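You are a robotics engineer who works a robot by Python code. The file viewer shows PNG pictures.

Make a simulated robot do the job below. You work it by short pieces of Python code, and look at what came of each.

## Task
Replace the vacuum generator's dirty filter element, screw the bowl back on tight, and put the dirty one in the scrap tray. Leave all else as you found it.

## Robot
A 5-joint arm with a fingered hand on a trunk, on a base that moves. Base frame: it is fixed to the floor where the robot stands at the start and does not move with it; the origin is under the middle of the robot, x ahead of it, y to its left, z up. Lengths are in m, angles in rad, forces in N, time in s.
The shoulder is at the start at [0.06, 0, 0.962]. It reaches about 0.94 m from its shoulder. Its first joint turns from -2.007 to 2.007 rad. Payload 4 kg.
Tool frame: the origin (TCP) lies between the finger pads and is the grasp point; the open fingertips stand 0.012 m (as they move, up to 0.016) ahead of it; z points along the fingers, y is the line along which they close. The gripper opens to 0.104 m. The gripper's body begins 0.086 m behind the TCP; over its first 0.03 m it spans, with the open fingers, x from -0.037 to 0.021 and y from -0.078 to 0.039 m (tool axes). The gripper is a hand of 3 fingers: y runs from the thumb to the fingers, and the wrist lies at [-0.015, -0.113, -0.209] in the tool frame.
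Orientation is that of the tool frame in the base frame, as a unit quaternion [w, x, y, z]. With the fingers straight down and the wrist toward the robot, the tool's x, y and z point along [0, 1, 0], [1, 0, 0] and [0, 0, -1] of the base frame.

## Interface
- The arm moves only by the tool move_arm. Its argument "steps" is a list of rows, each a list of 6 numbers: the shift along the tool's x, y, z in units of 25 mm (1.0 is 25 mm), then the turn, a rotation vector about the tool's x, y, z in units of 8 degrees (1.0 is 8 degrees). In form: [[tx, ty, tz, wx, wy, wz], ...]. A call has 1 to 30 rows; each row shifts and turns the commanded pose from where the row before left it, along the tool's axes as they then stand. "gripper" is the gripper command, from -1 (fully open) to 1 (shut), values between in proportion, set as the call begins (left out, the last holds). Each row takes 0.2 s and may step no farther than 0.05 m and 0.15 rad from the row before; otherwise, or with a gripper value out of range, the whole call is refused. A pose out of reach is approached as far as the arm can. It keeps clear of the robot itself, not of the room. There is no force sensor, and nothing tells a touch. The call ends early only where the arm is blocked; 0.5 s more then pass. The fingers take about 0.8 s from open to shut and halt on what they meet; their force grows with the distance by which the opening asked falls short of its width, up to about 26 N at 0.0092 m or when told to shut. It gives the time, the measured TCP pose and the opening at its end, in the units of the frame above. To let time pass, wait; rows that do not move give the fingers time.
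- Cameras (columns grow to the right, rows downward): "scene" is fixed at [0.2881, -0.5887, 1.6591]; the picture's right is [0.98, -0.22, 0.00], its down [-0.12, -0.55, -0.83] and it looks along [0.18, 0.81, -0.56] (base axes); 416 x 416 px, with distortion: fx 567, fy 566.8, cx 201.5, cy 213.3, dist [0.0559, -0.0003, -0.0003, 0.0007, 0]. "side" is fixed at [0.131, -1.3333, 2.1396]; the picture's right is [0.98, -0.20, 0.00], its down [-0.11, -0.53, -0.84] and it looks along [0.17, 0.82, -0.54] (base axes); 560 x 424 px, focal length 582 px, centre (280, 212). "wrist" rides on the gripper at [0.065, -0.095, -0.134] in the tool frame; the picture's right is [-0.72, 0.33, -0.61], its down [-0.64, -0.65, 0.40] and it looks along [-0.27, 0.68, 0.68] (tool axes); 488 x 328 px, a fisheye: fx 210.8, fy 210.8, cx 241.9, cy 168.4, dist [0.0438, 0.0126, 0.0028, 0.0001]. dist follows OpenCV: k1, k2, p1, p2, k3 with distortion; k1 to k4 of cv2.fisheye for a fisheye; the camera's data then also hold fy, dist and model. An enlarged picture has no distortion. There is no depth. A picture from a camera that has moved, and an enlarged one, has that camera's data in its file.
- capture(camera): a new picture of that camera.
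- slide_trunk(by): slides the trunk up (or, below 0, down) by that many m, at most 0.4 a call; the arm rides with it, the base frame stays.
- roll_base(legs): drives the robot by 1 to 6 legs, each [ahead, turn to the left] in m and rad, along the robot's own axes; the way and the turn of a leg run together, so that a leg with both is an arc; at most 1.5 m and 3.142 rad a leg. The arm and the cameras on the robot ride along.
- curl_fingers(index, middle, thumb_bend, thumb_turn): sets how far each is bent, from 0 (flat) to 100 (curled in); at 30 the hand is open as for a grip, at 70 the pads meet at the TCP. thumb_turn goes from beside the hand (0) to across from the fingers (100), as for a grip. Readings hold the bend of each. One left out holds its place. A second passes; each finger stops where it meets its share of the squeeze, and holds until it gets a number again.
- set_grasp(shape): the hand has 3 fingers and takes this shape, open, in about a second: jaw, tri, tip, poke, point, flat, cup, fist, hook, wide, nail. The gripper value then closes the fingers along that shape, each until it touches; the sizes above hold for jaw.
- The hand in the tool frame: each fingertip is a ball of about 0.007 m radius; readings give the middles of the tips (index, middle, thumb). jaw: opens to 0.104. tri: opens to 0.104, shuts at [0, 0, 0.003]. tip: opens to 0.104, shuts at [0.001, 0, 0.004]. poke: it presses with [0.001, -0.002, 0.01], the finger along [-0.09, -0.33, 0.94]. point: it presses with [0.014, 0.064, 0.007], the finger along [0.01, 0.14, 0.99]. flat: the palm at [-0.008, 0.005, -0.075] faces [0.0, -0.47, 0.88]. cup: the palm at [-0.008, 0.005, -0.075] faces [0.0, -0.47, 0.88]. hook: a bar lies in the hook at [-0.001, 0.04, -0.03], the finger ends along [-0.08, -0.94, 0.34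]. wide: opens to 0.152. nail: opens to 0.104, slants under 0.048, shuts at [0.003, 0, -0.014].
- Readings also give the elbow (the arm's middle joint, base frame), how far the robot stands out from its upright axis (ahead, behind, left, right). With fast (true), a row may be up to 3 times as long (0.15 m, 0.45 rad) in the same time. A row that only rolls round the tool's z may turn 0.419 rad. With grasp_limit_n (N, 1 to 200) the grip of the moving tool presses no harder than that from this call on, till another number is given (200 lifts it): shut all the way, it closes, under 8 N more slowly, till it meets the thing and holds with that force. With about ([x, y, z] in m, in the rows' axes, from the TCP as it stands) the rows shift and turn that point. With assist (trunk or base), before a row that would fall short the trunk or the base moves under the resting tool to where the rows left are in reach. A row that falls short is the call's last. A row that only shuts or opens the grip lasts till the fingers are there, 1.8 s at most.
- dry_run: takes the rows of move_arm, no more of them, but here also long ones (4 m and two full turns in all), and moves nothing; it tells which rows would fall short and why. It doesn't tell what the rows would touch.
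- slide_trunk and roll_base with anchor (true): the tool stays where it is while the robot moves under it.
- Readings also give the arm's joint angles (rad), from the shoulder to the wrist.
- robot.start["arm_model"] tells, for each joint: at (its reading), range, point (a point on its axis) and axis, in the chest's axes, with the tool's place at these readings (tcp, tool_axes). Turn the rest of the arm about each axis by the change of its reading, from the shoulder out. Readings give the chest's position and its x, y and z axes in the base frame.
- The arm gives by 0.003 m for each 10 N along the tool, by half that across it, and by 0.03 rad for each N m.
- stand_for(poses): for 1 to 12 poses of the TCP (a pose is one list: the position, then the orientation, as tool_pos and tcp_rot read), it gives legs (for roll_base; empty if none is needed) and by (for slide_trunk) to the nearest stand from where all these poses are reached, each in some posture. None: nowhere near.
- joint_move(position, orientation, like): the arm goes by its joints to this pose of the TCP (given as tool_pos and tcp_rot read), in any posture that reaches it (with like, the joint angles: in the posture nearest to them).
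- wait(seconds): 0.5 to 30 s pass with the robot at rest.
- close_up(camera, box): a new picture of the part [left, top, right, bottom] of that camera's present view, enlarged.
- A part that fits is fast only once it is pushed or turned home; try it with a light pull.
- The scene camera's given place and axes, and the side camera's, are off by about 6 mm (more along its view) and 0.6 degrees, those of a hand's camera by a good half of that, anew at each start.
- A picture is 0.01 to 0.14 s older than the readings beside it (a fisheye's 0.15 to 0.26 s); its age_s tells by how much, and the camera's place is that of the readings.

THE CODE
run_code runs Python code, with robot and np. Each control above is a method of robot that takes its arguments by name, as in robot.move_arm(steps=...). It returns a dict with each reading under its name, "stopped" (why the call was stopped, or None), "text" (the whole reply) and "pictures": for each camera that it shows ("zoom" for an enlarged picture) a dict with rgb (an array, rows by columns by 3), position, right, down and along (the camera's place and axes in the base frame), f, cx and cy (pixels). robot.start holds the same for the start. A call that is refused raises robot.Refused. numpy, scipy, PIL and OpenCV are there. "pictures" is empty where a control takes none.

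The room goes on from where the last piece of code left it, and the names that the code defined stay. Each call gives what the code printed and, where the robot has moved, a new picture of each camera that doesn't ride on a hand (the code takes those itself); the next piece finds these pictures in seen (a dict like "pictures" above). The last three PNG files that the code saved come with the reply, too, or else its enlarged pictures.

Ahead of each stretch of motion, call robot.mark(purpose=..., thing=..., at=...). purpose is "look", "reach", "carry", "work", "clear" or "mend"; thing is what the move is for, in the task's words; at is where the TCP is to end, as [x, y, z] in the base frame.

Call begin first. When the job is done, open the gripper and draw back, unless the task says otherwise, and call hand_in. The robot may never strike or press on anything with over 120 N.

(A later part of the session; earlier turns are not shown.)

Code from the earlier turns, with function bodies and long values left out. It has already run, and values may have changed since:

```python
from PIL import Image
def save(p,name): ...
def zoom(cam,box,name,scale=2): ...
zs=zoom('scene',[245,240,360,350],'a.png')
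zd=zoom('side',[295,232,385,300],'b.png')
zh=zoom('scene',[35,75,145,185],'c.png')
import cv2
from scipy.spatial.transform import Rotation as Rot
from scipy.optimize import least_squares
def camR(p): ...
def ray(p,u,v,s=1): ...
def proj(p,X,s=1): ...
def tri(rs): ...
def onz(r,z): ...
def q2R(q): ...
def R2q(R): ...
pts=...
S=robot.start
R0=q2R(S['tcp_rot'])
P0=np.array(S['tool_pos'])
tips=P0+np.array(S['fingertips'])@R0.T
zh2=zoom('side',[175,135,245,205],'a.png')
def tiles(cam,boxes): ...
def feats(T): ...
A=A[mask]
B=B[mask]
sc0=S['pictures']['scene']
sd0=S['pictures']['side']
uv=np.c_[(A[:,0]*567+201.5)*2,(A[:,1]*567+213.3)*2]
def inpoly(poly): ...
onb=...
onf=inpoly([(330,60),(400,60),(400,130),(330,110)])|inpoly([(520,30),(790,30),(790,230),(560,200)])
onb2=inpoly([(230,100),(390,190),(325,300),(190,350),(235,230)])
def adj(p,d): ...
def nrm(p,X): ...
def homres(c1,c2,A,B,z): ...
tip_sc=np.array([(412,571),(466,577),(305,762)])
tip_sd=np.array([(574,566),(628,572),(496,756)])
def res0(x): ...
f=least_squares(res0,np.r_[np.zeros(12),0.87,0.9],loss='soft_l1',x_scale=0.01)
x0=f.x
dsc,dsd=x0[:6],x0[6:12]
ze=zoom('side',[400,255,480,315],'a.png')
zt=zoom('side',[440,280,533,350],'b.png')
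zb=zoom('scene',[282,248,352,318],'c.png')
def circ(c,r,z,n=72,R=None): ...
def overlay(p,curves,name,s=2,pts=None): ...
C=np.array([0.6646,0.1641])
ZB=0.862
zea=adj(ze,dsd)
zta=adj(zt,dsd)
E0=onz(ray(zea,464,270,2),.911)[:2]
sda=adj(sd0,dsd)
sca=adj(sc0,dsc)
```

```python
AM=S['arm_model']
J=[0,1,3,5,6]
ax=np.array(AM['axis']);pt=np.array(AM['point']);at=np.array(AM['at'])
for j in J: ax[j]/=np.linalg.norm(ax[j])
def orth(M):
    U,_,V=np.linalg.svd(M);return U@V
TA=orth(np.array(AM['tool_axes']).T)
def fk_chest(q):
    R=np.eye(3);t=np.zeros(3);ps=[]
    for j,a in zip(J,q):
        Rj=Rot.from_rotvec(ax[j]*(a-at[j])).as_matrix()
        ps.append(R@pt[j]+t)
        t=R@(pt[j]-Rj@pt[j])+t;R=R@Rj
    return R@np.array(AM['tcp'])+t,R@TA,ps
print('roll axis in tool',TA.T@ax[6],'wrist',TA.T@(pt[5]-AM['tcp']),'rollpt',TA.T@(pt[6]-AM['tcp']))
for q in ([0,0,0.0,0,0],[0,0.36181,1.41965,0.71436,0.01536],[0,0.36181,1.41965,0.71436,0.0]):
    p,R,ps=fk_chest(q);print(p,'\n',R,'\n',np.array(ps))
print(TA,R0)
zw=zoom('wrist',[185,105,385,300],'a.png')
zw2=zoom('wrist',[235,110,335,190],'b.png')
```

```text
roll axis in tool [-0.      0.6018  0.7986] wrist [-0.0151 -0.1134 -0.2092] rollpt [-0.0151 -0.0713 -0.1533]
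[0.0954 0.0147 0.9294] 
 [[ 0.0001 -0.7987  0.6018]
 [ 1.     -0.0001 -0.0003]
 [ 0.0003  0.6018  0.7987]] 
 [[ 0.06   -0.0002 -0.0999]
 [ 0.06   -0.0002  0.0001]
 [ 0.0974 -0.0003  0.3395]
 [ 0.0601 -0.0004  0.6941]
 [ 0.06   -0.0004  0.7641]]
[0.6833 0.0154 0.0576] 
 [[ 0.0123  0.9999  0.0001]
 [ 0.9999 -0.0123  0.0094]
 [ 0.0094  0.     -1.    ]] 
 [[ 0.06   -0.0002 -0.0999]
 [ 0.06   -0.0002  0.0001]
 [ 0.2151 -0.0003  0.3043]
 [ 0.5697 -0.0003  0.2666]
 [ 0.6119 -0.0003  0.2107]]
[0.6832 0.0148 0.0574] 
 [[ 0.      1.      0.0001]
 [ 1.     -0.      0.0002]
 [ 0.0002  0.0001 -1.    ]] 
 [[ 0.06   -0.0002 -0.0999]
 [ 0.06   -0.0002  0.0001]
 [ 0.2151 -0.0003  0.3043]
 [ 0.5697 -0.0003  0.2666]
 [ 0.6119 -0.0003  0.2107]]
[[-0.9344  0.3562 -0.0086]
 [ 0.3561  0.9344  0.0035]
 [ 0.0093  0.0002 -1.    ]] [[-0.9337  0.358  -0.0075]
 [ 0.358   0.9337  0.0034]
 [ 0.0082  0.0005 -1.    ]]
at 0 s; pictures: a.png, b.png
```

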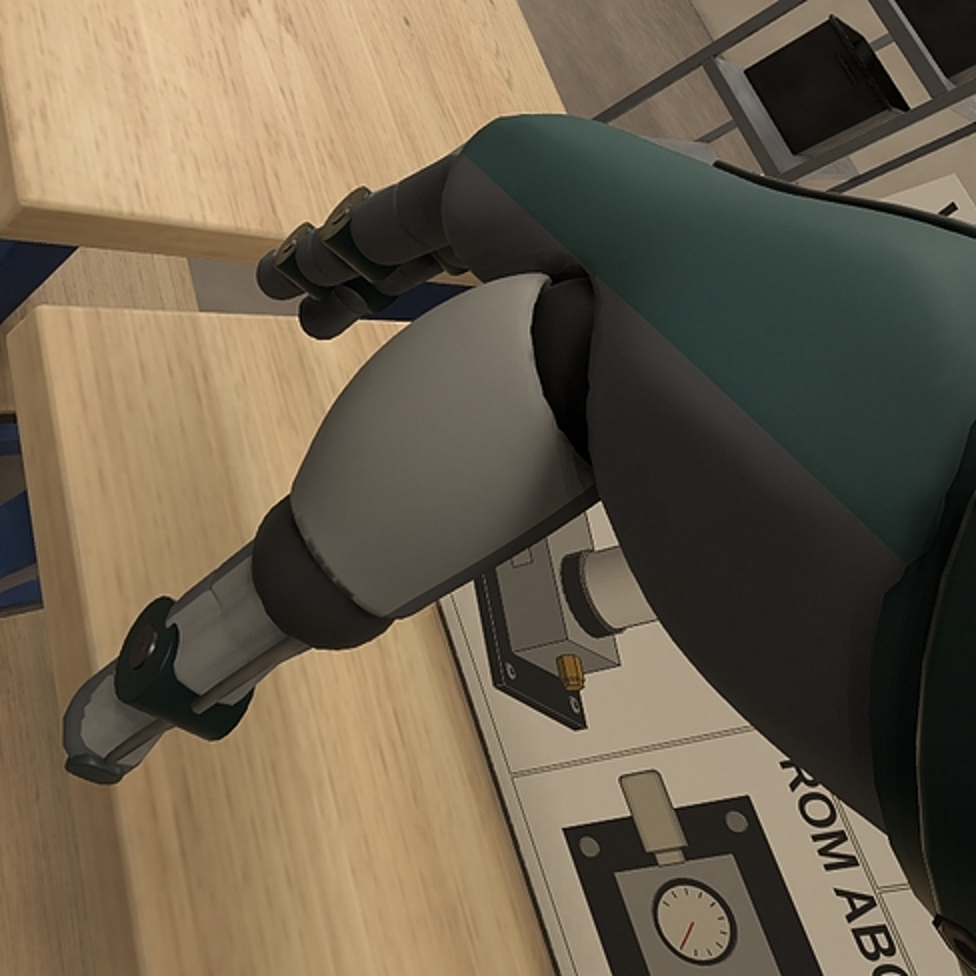

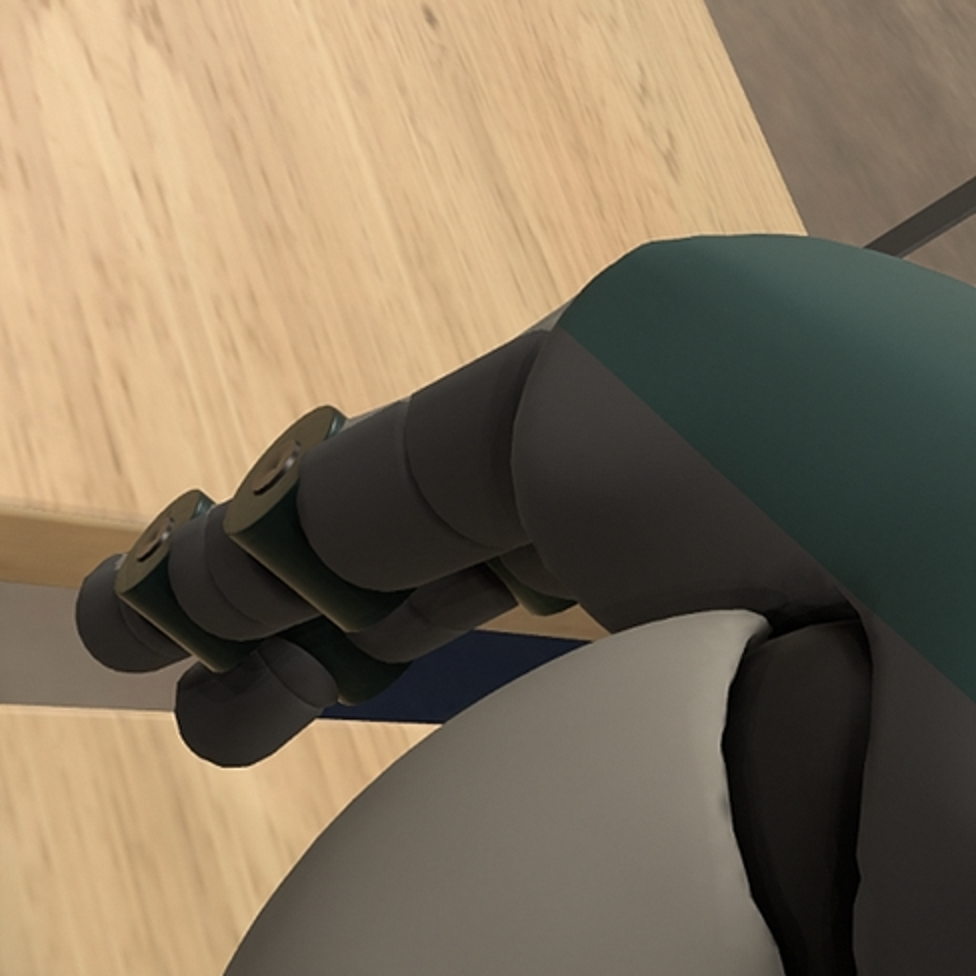

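```python
def totool(X,P=None,R=None): return (np.array(X)-(P0 if P is None else P))@(R0 if R is None else R)
zha=adj(zh,dsc)
for nm,a,cam,b in [('thIP',(298,689),zw,(188,668)),('thMCP',(291,574),zw,(322,575)),('thTip',(305,762),zw,(108,735)),('ixDIP',(398,537),zw2,(205,580)),('ixPIP',(378,481),zw2,(330,520)),('ixTip',(412,571),zw2,(135,612))]:
    X,e=tri([ray(zha,*a,2),ray(cam,*b,2)]);print(nm,totool(X),e[0])
zr=zoom('side',[60,250,290,424],'a.png')
zr2=zoom('scene',[0,216,200,416],'b.png')
zr3=zoom('wrist',[0,200,180,328],'c.png',1)
```

```text
thIP [ 0.0018 -0.0503 -0.0184] 0.0014832728491180256
thMCP [ 0.0041 -0.0408 -0.0501] 0.00023007861934624545
thTip [-0.0003 -0.0586  0.0017] 0.0009336513852559672
ixDIP [ 0.0072  0.0522 -0.0129] 0.0002642306700852895
ixPIP [ 0.0085  0.0444 -0.0357] 0.0007279468973225091
ixTip [0.0064 0.0579 0.0021] 0.00035906359222045346
at 0 s; pictures: a.png, b.png, c.png
```

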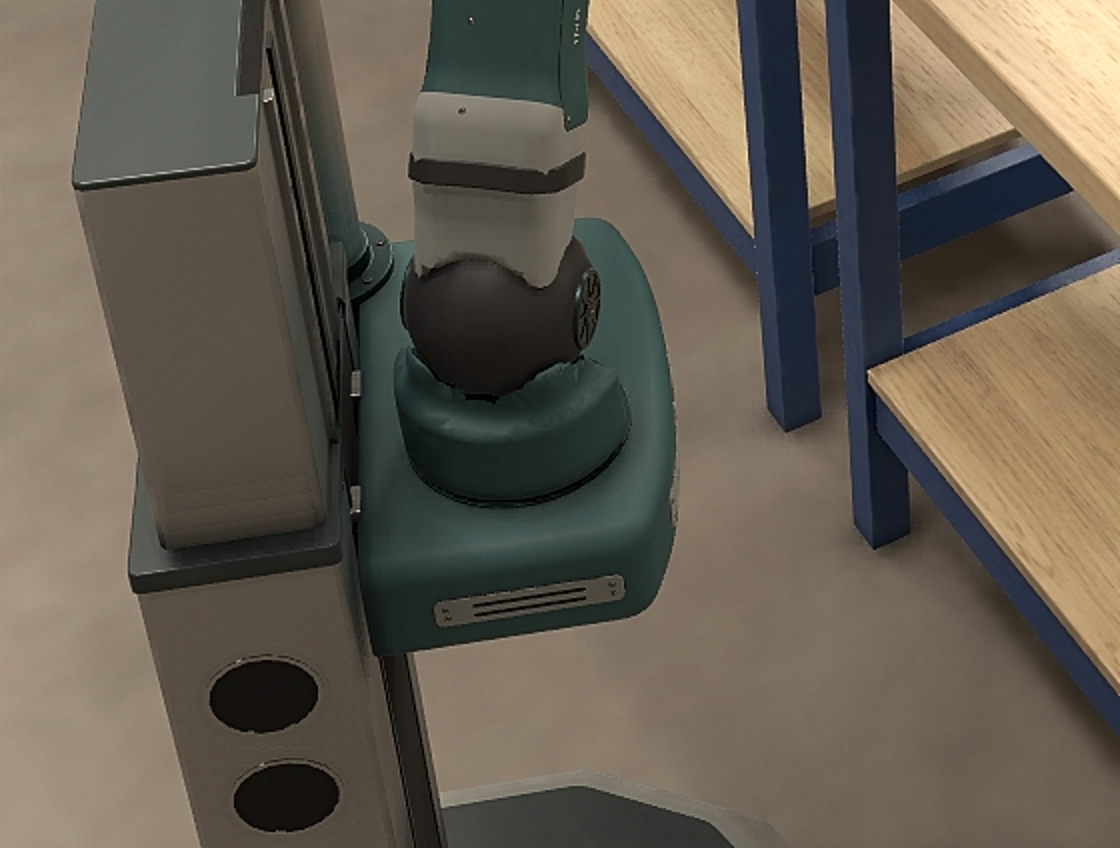

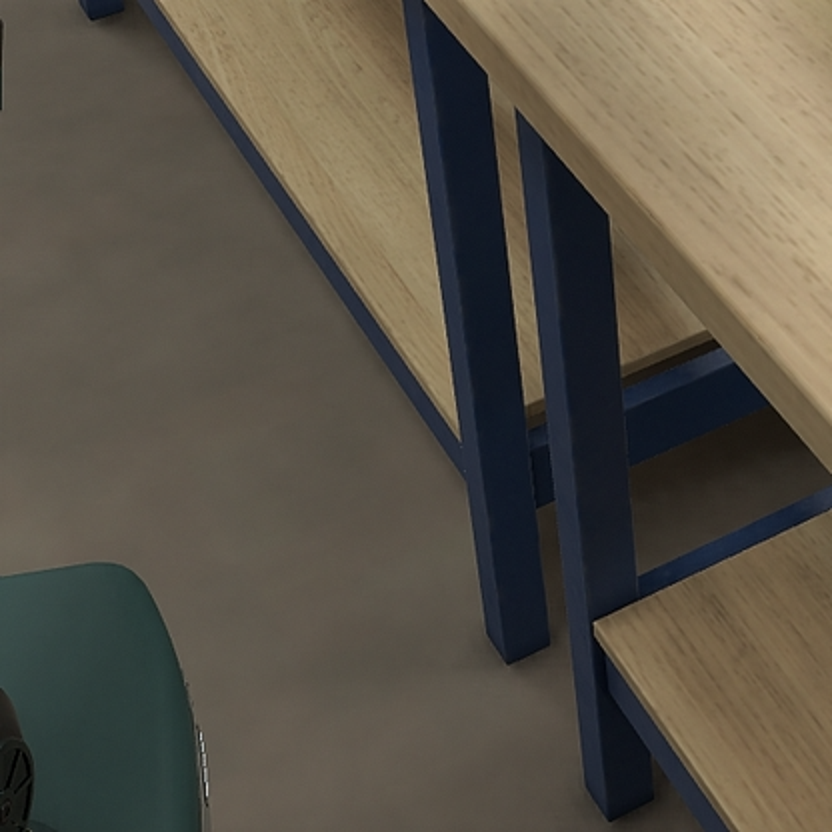

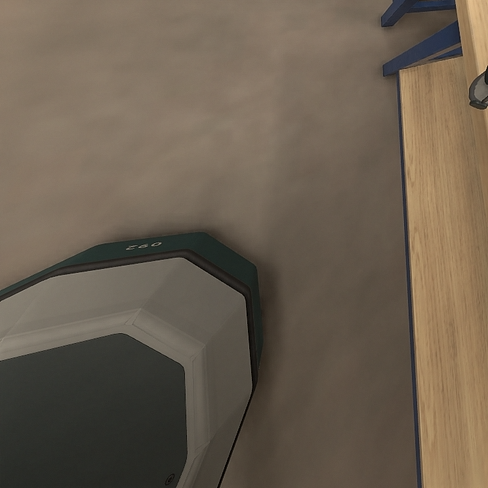

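```python
nb=np.array([0.9403,0.3403]);tb=np.array([-0.3403,0.9403])
for z in (0.05,0.12,0.2):
    print(z,[ (onz(ray(zr3,*u),z)[:2].round(3), round(onz(ray(zr3,*u),z)[:2]@nb,3)) for u in [(105,244),(208,233),(257,267),(262,345),(247,293),(252,395)]])
zra=adj(zr,dsd);zr2a=adj(zr2,dsc)
X,e=tri([ray(zra,868,372,2),ray(zr2a,594,624,2),ray(zr3,399,70)]);print('shelf corner',X,e,X[:2]@nb)
X,e=tri([ray(zra,874,549,2),ray(zr2a,610,821,2)]);print('foot',X,e,X[:2]@nb)
# closed-form-ish IK
def fk(q,ch):
    p,R,_=fk_chest(q);return ch[0]+ch[1]@p,ch[1]@R
def chest(r): return (np.array(r['chest position']),orth(np.array(r['chest axes']).T))
TH_S=2.4959;TH_V=np.pi
def ik(pw,off,theta,roll,ch,q0=(0,0.3,1.5)):
    # place tool point off at pw, roll axis pitch theta, given roll
    def f(x):
        p,R=fk([x[0],x[1],x[2],theta-x[1]-x[2],roll],ch);return p+R@off-pw
    s=least_squares(f,q0,bounds=([-1.95,-0.31,0.035],[1.95,2.7,2.565]),xtol=1e-12,ftol=1e-12);x=s.x
    return np.array([x[0],x[1],x[2],theta-x[1]-x[2],roll]),np.linalg.norm(s.fun)
for bx,by,hd in [(0.17,0,0),(0.19,0,0),(0.2,-0.05,0),(0.22,-0.08,-0.3)]:
    ch=(np.array([bx,by,0.9622]),Rot.from_rotvec([0,0,hd]).as_matrix())
    print(bx,by,hd,'n',np.array([bx,by])@nb)
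    for nm,p,th in [('bowlV',[.665,.164,.945],TH_V),('bowlS',[.665,.164,.96],TH_S),('el',[.95,.06,.893],TH_S),('elup',[.95,.06,.99],TH_S),('tray',[1.0,-.12,.895],TH_S),('trayup',[1.0,-.12,.96],TH_S),('trayT',[1.02,-.13,.96],TH_S-.3)]:
        print('  ',nm,*ik(np.array(p),np.zeros(3),th,0,ch))
```

```text
0.05 [(array([-0.063,  0.274]), np.float64(0.034)), (array([0.087, 0.271]), np.float64(0.174)), (array([0.209, 0.199]), np.float64(0.264)), (array([0.28, 0.07]), np.float64(0.287)), (array([0.211, 0.158]), np.float64(0.252)), (array([0.296, 0.002]), np.float64(0.279))]
0.12 [(array([-0.048,  0.29 ]), np.float64(0.053)), (array([0.092, 0.287]), np.float64(0.184)), (array([0.206, 0.22 ]), np.float64(0.268)), (array([0.273, 0.099]), np.float64(0.29)), (array([0.208, 0.182]), np.float64(0.257)), (array([0.288, 0.035]), np.float64(0.283))]
0.2 [(array([-0.032,  0.308]), np.float64(0.075)), (array([0.098, 0.306]), np.float64(0.196)), (array([0.203, 0.243]), np.float64(0.273)), (array([0.264, 0.132]), np.float64(0.293)), (array([0.205, 0.208]), np.float64(0.263)), (array([0.278, 0.073]), np.float64(0.287))]
shelf corner [0.3508 0.6428 0.2442] [np.float64(0.00020495514666684324), np.float64(0.00018385630394588518), np.float64(2.3149912256462735e-05)] 0.5486253447902322
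foot [0.3483 0.6458 0.0024] [np.float64(0.00038917946249810646), np.float64(0.00038917946249809513)] 0.5472994385149047
0.17 0 0 n 0.15985100000000002
   bowlV [-0.3286  0.3585  1.5627  1.2204  0.    ] 2.6756263239193355e-10
   bowlS [-0.3286 -0.0488  2.1095  0.4352  0.    ] 4.4215025462844245e-13
   el [-0.0626  0.7621  1.1393  0.5945  0.    ] 2.3791734042261042e-09
   elup [-0.0626  0.7221  0.9341  0.8396  0.    ] 2.2748432358222965e-09
   tray [0.1736 1.0223 0.6622 0.8114 0.    ] 6.136039380173656e-11
   trayup [0.1736 1.1063 0.3191 1.0704 0.    ] 1.1614217078917864e-09
   trayT [0.1816 0.8298 0.9511 0.415  0.    ] 2.900063212307299e-12
0.19 0 0 n 0.178657
   bowlV [-0.343   0.3047  1.6393  1.1976  0.    ] 3.8078553752193384e-10
   bowlS [-0.3431 -0.1028  2.1654  0.4333  0.    ] 3.9699734224606726e-10
   el [-0.0644  0.6941  1.2572  0.5446  0.    ] 1.6042245960869088e-11
   elup [-0.0644  0.6398  1.0725  0.7836  0.    ] 5.16086279144367e-12
   tray [0.1782 0.9116 0.8663 0.718  0.    ] 6.990988170431088e-10
   trayup [0.1782 0.907  0.6921 0.8968 0.    ] 2.509721834272118e-08
   trayT [0.1862 0.7504 1.0905 0.3549 0.    ] 7.493167787377533e-09
0.2 -0.05 0 n 0.171045
   bowlV [-0.4536  0.3388  1.5911  1.2117  0.    ] 1.780357134414545e-08
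   bowlS [-0.4537 -0.0683  2.1301  0.4341  0.    ] 2.0773949776930903e-14
   el [-0.1368  0.6817  1.2785  0.5357  0.    ] 8.382982070737701e-12
   elup [-0.1369  0.6251  1.0967  0.7741  0.    ] 3.231413514348083e-12
   tray [0.1143 0.8399 0.9958 0.6602 0.    ] 7.410055549769726e-13
   trayup [0.1143 0.8173 0.8529 0.8257 0.    ] 6.63898312687016e-12
   trayT [0.1243 0.6904 1.1937 0.3117 0.    ] 8.99424646988864e-11
0.22 -0.08 -0.3 n 0.179642
   bowlV [-0.8619  0.3672  1.5503  1.2242  0.    ] 1.4402319159915077e-08
   bowlS [-0.8619 -0.0403  2.1005  0.4356  0.    ] 1.9336510086952264e-09
   el [-0.5088  0.6573  1.3202  0.5184  0.    ] 1.068374651115568e-09
   elup [-0.5088  0.5965  1.1436  0.7558  0.    ] 2.711168857320464e-08
   tray [-0.2487  0.7625  1.1329  0.6005  0.    ] 7.25119700769822e-09
   trayup [-0.2487  0.7272  1.0097  0.759   0.    ] 1.4314190989135232e-08
   trayT [-0.2366  0.6218  1.3094  0.2648  0.    ] 1.420568315169133e-12
at 0 s; pictures: none, as the robot has not moved
```

```python
AXT=np.array([0,0.6018,0.7986]);AXT/=np.linalg.norm(AXT);HT=np.array([0,AXT[2],-AXT[1]]);XT=np.array([1.,0,0])
def xhd(x,h,d): return x*XT+h*HT+d*AXT
def toxhd(v): return np.array(v)@np.array([XT,HT,AXT]).T
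def q5(r): return np.array(r['joint angles'])[J]
def pose(r): return np.array(r['tool_pos']),q2R(r['tcp_rot'])
def rows_of(poses,start):
    p,R=start;rows=[]
    for p2,R2 in poses:
        rows.append(list(np.r_[R.T@(p2-p)/0.025,Rot.from_matrix(R.T@R2).as_rotvec()/np.radians(8)]));p,R=p2,R2
    return [[float(v) for v in r] for r in rows]
def chk(rows):
    a=np.array(rows);return len(rows),np.linalg.norm(a[:,:3],axis=1).max()*.025,np.linalg.norm(a[:,3:],axis=1).max()*np.radians(8)
def ease(n,k=2):
    w=np.minimum(1,np.minimum(np.arange(1,n+1),np.arange(n,0,-1))/(k+0.)) if k else np.ones(n)
    return np.cumsum(w)/w.sum()
def show(r):
    print({k:r[k] for k in ('stopped','time','tool_pos','tcp_rot','finger_gap','bend','joint angles','chest position')});print('tips',r['fingertips'])
CH=chest(S);CMD=pose(S);qs=q5(S)
OFF=xhd(-0.0025,0.040,0.0)
qh,e=ik(np.array([0.6646-0.18,0.1641,1.065]),OFF,TH_V,0.82,CH);print(qh,e)
path=[fk(qs+(qh-qs)*s,CH) for s in ease(18)]
rows=rows_of(path,CMD);print(chk(rows))
print(np.array([np.r_[p,p[:2]@nb] for p,R in path]))
print(robot.dry_run(steps=rows)['text'])
```

```text
[-0.3572  0.147   1.5068  1.4878  0.82  ] 1.9562197266409145e-10
(18, np.float64(0.031110320310161456), np.float64(0.10506097262588793))
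[[0.2724 0.5805 1.021  0.4537]
 [0.2954 0.5596 1.022  0.4682]
 [0.3169 0.5378 1.0231 0.481 ]
 [0.3368 0.5152 1.0246 0.4921]
 [0.3551 0.4919 1.0263 0.5013]
 [0.3718 0.468  1.0282 0.5089]
 [0.3868 0.4436 1.0303 0.5147]
 [0.4003 0.4189 1.0327 0.5189]
 [0.4121 0.3939 1.0353 0.5215]
 [0.4222 0.3687 1.0381 0.5225]
 [0.4308 0.3435 1.0411 0.522 ]
 [0.4378 0.3183 1.0442 0.52  ]
 [0.4433 0.2932 1.0476 0.5166]
 [0.4473 0.2683 1.0512 0.5119]
 [0.4498 0.2438 1.0549 0.5059]
 [0.4509 0.2196 1.0588 0.4987]
 [0.4506 0.1959 1.0629 0.4903]
 [0.4499 0.1842 1.065  0.4857]]
every row is in reach
fingertips at the last pose, as now bent (base frame): [[0.494, 0.169, 1.028], [0.486, 0.154, 1.026], [0.408, 0.205, 1.099]]
at 0 s; pictures: scene, side
```

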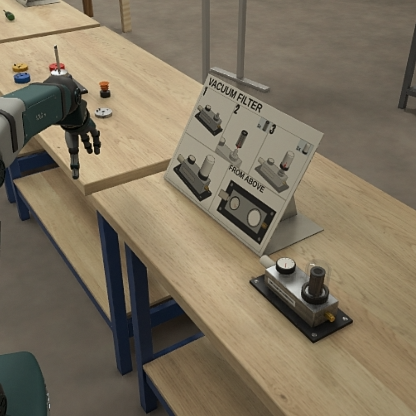

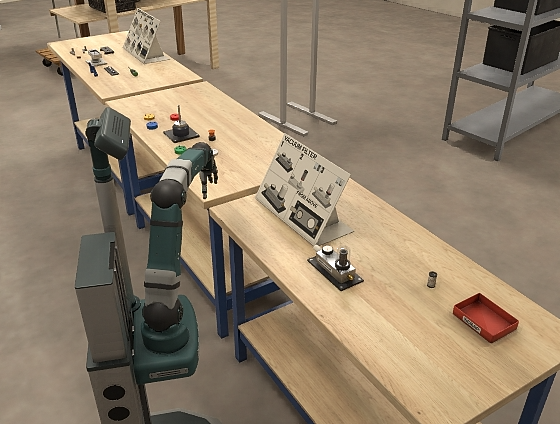

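```python
robot.mark(purpose='reach',thing='bowl',at=[0.630,0.184,1.065])
r=robot.move_arm(steps=rows);show(r);CMD=path[-1];LAST=r
print(CMD[0],R2q(CMD[1]))
def wshot(name=None):
    w=robot.capture(camera='wrist')['pictures']['wrist']
    if name: Image.fromarray(w['rgb']).resize((976,656),Image.BICUBIC).save(name)
    return w
def tipsW(r):
    p,R=pose(r);return p+np.array(r['fingertips'])@R.T
def zoom_at(cam,X,half,name,scale=2):
    base={'scene':adj(sc0,dsc),'side':adj(sd0,dsd)}[cam];u,v=proj(base,X)[0]
    W,H={'scene':(416,416),'side':(560,424)}[cam];hw=half*W/H
    u=min(max(u,hw),W-hw);v=min(max(v,half),H-half)
    return zoom(cam,[int(u-hw),int(v-half),int(u+hw),int(v+half)],name,scale)
r1=r;w1=wshot('a.png')
s1=zoom_at('scene',tipsW(r).mean(0),50,'b.png');overlay(adj(s1,dsc),[],'b.png',pts=tipsW(r))
d1=zoom_at('side',tipsW(r).mean(0),36,'c.png');overlay(adj(d1,dsd),[],'c.png',pts=tipsW(r))
```

```text
{'stopped': None, 'time': 4.1, 'tool_pos': [0.4515, 0.1849, 1.0657], 'tcp_rot': [-0.269, 0.806, 0.499, -0.168], 'finger_gap': 0.1036, 'bend': [30.0, 30.0, 30.0, 97.0], 'joint angles': [-0.358, 0.15, 0.0, 1.499, 0.0, 1.492, 0.82], 'chest position': [-0.0004, 0.0002, 0.9622]}
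tips [[0.0067, 0.0582, 0.0031], [-0.0114, 0.059, 0.0036], [0.0002, -0.0581, 0.0014]]
[0.4499 0.1842 1.065 ] [np.float64(-0.26985464126802705), np.float64(0.8064923899575025), np.float64(0.4988989438014353), np.float64(-0.16687822326640597)]
at 4 s; pictures: scene, side, a.png, b.png, c.png
```

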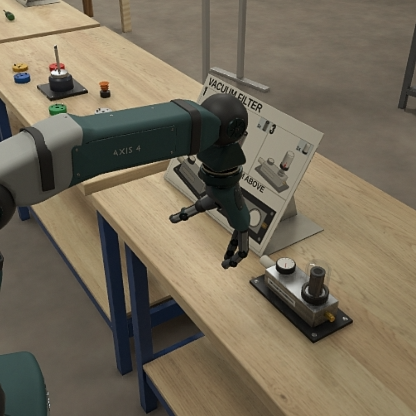

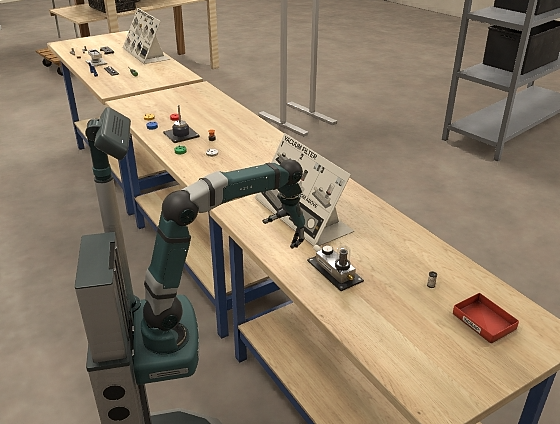

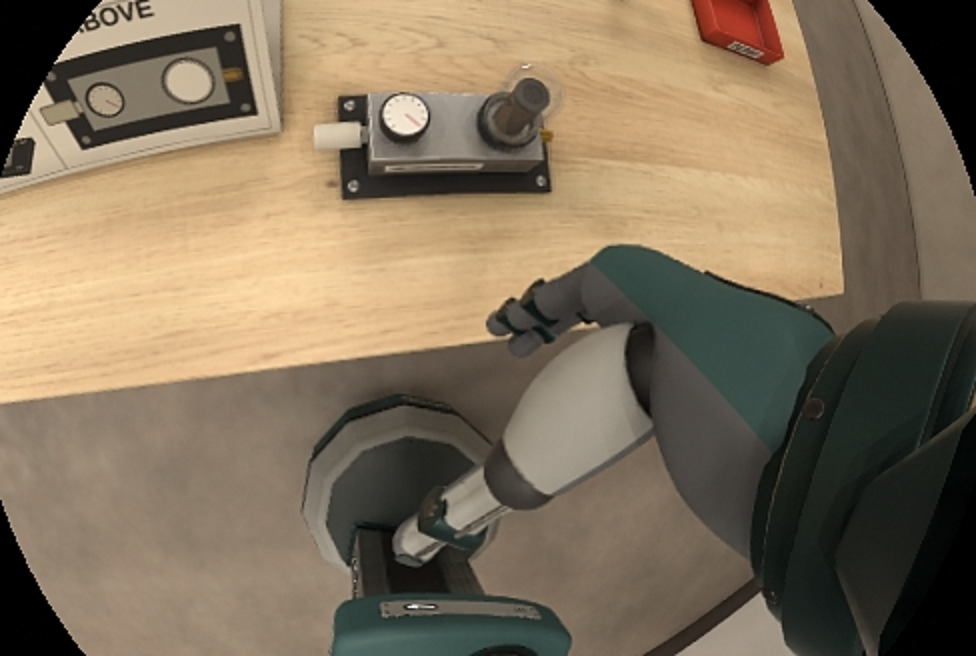

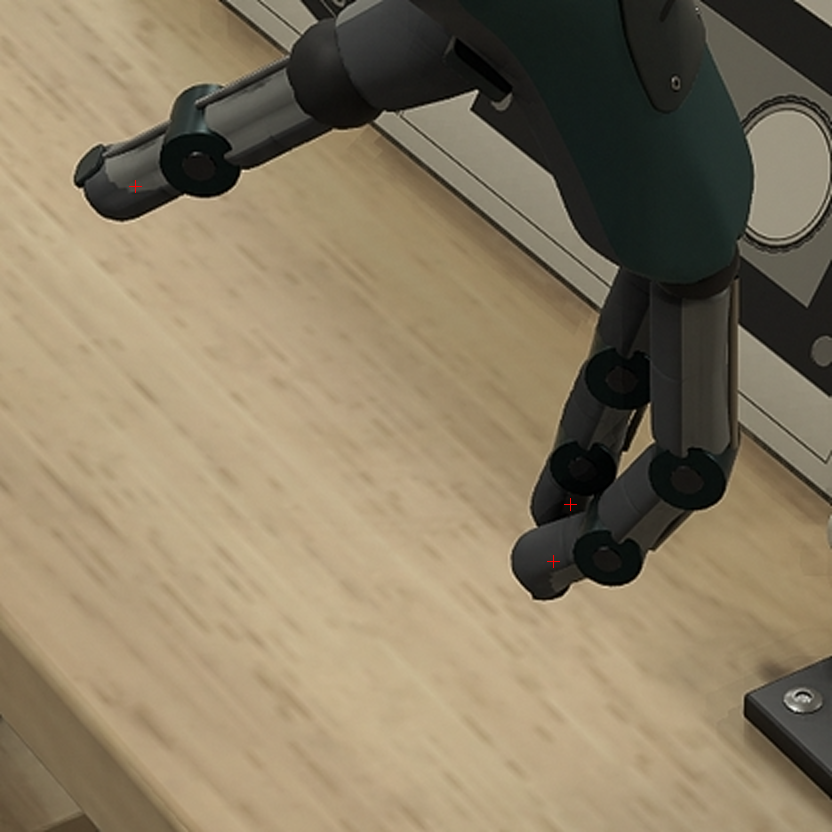

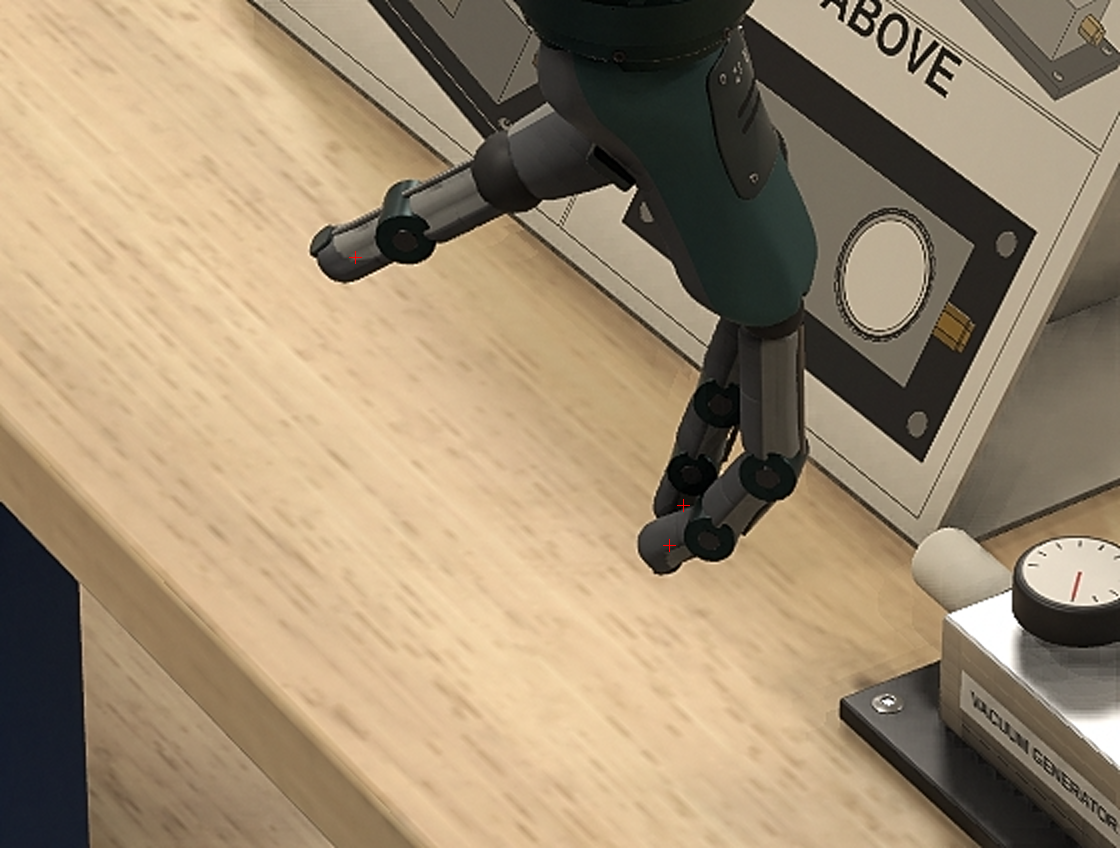

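```python
wz1=zoom('wrist',[155,25,295,110],'a.png')
s1=zoom_at('scene',tipsW(r1).mean(0),50,'b.png')
robot.mark(purpose='reach',thing='bowl',at=[0.630,0.184,1.065])
r=robot.roll_base(legs=[[0.18,0.0]]);show(r);print(r['text'])
r=robot.curl_fingers(index=8,middle=8,thumb_bend=80);show(r);LAST=r2=r
print(toxhd(r['fingertips']))
s2=zoom_at('scene',tipsW(r).mean(0)-[0,0,.02],55,'b.png')
d2=zoom_at('side',tipsW(r).mean(0)-[0,0,.02],40,'c.png')
print(proj(adj(s2,dsc),tipsW(r),2),proj(adj(d2,dsd),tipsW(r),2))
```

```text
{'stopped': None, 'time': 5.9, 'tool_pos': [0.6316, 0.185, 1.0657], 'tcp_rot': [-0.271, 0.806, 0.499, -0.168], 'finger_gap': 0.1036, 'bend': [30.0, 30.0, 30.0, 97.0], 'joint angles': [-0.36, 0.15, 0.0, 1.501, 0.0, 1.492, 0.817], 'chest position': [0.1803, -0.0005, 0.9621]}
tips [[0.0067, 0.0582, 0.0031], [-0.0114, 0.059, 0.0036], [0.0002, -0.0581, 0.0014]]
time: 5.9
tool_pos: [0.6316, 0.185, 1.0657]
tcp_rot: [-0.271, 0.806, 0.499, -0.168]
finger_gap: 0.1036
shape: jaw
bend: [30.0, 30.0, 30.0, 97.0]
fingertips: [[0.0067, 0.0582, 0.0031], [-0.0114, 0.059, 0.0036], [0.0002, -0.0581, 0.0014]]
joint angles: [-0.36, 0.15, 0.0, 1.501, 0.0, 1.492, 0.817]
elbow: [0.3224, 0.0306, 1.2896]
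trunk travel left (down, up): [-0.475, 0.515]
robot x, y, heading: [0.1792, -0.001, -0.005]
stands out: [0.532, 0.286, 0.326, 0.326]
chest position: [0.1803, -0.0005, 0.9621]
chest axes: [[1.0, -0.0013, -0.0003], [0.0013, 1.0, -0.0001], [0.0003, 0.0001, 1.0]]
{'stopped': None, 'time': 7.1, 'tool_pos': [0.6311, 0.185, 1.0658], 'tcp_rot': [-0.269, 0.806, 0.5, -0.167], 'finger_gap': 0.053, 'bend': [16.0, 10.0, 78.0, 97.0], 'joint angles': [-0.36, 0.15, 0.0, 1.501, 0.0, 1.492, 0.817], 'chest position': [0.1799, -0.0005, 0.9621]}
tips [[0.0083, 0.0772, -0.0069], [-0.0109, 0.0935, -0.0081], [0.0091, 0.0086, -0.0047]]
[[ 0.0083  0.0658  0.041 ]
 [-0.0109  0.0795  0.0498]
 [ 0.0091  0.0097  0.0014]]
[[488.9696 383.0856]
 [538.6481 469.5562]
 [269.346  214.7235]] [[613.6801 401.4301]
 [646.4926 465.4178]
 [444.0173 270.6156]]
at 7 s; pictures: scene, side, a.png, b.png, c.png
```

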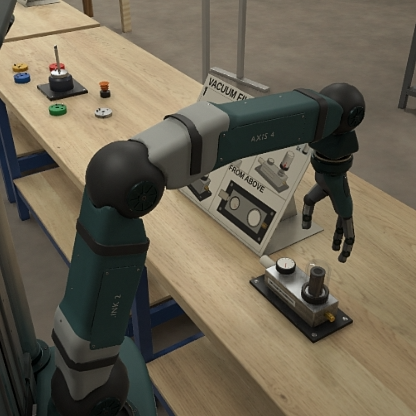

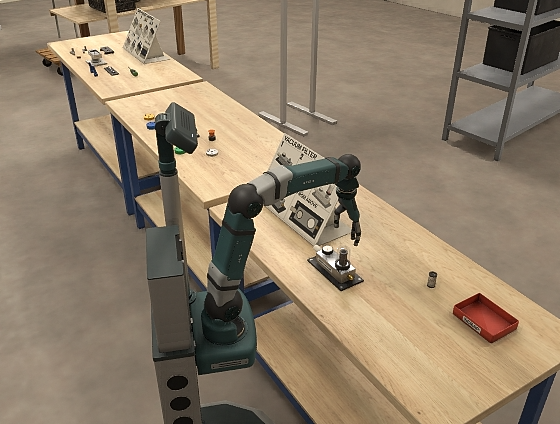

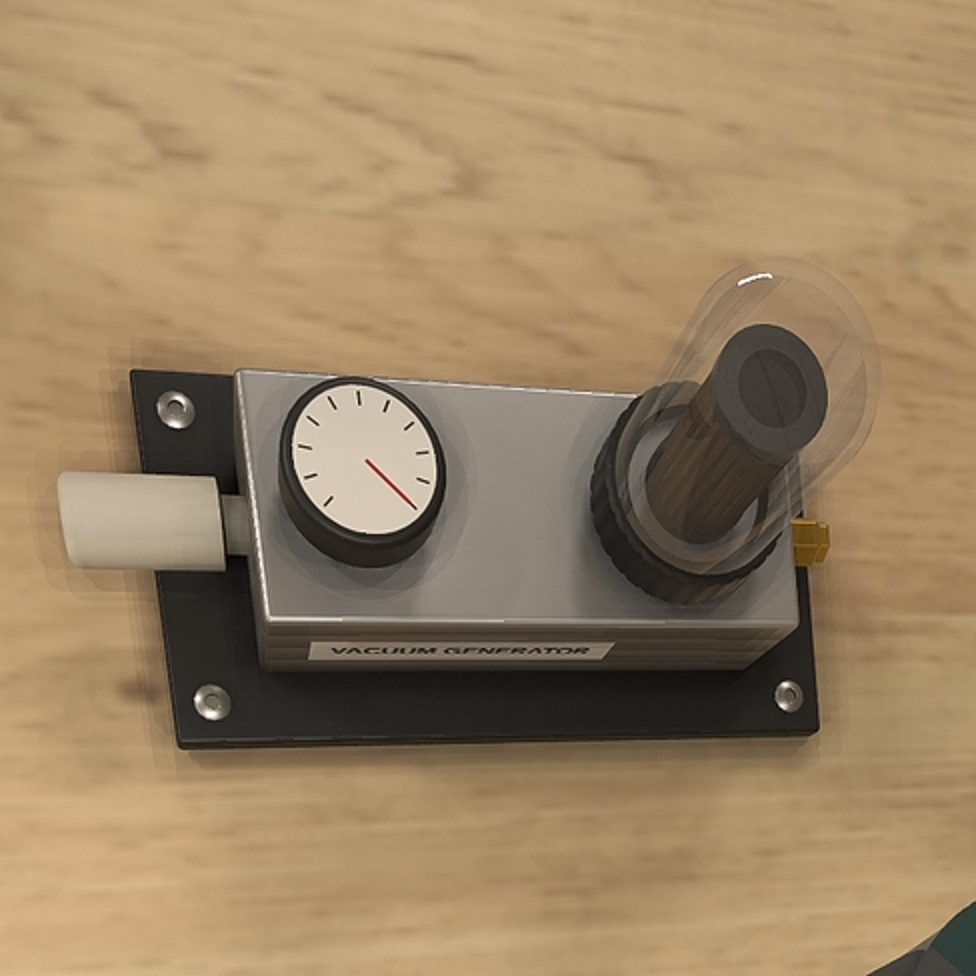

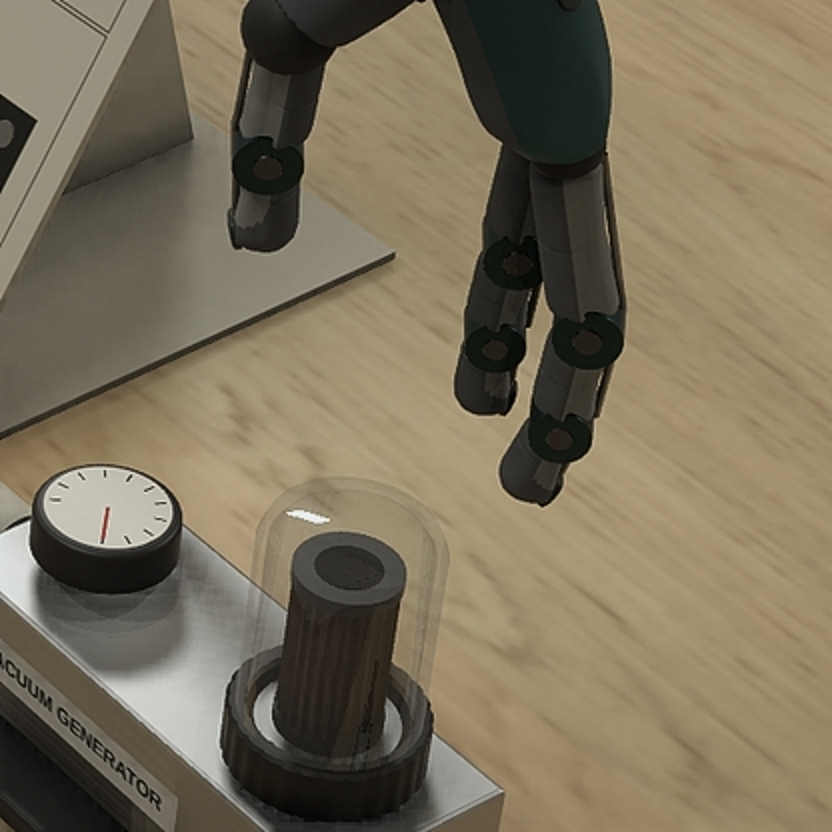

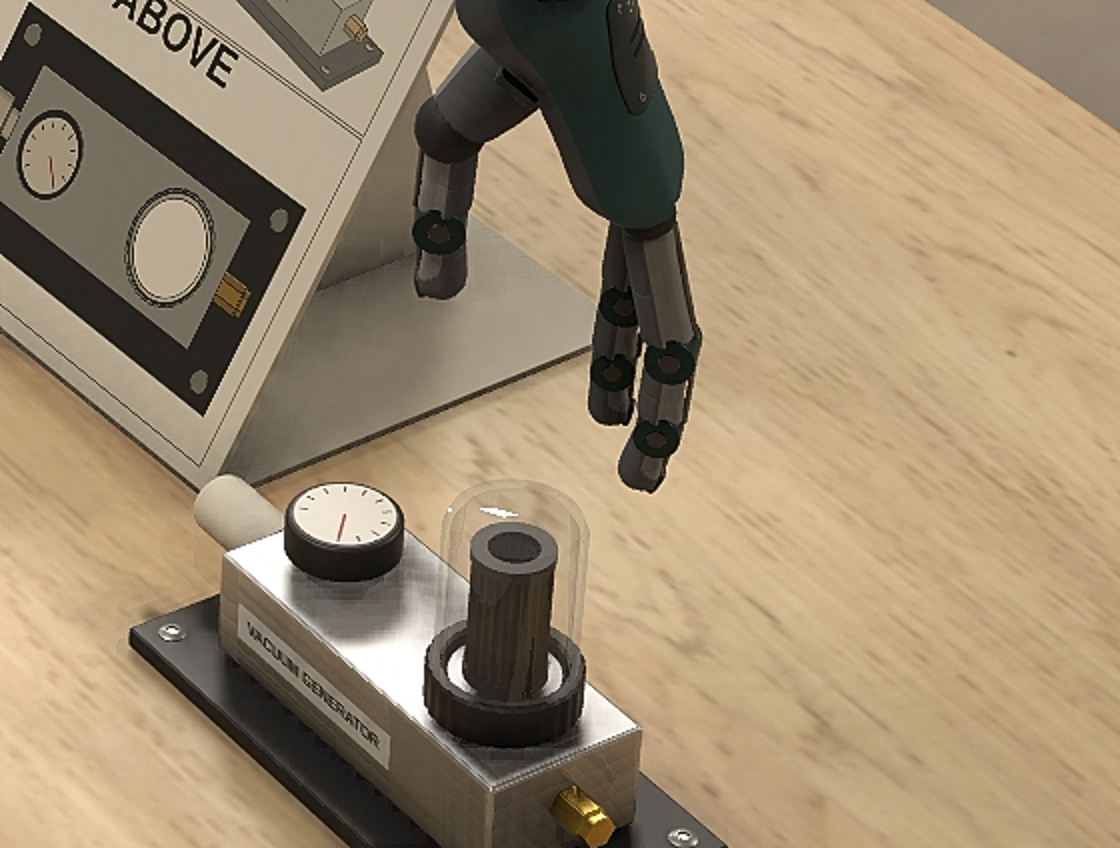

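```python
w2=wshot('a.png')
u=proj(w2,[.65,.2,.92])[0];print(u)
wz2=zoom('wrist',[int(u[0]-75),int(u[1]-75),int(u[0]+75),int(u[1]+75)],'b.png')
print(proj(wz2,tipsW(r2),2))
Image.fromarray(s1['rgb']).resize((832,832),Image.BICUBIC).save('c.png')
print(proj(adj(s1,dsc),tipsW(r1),2),proj(adj(d1,dsd),tipsW(r1),2))
print(fk(q5(r2),chest(r2))[0],fk(q5(r1),chest(r1))[0])
```

```text
[205.0609 168.9026]
[[853.8856 349.0476]
 [948.5918 364.3696]
 [714.8785 626.041 ]]
[[569.8516 504.2044]
 [553.077  560.5224]
 [134.986  185.7904]] [[683.4377 505.2269]
 [669.3486 545.0849]
 [355.2222 256.7093]]
[0.6305 0.1842 1.0657] [0.4509 0.1849 1.0664]
at 7 s; pictures: a.png, b.png, c.png
```

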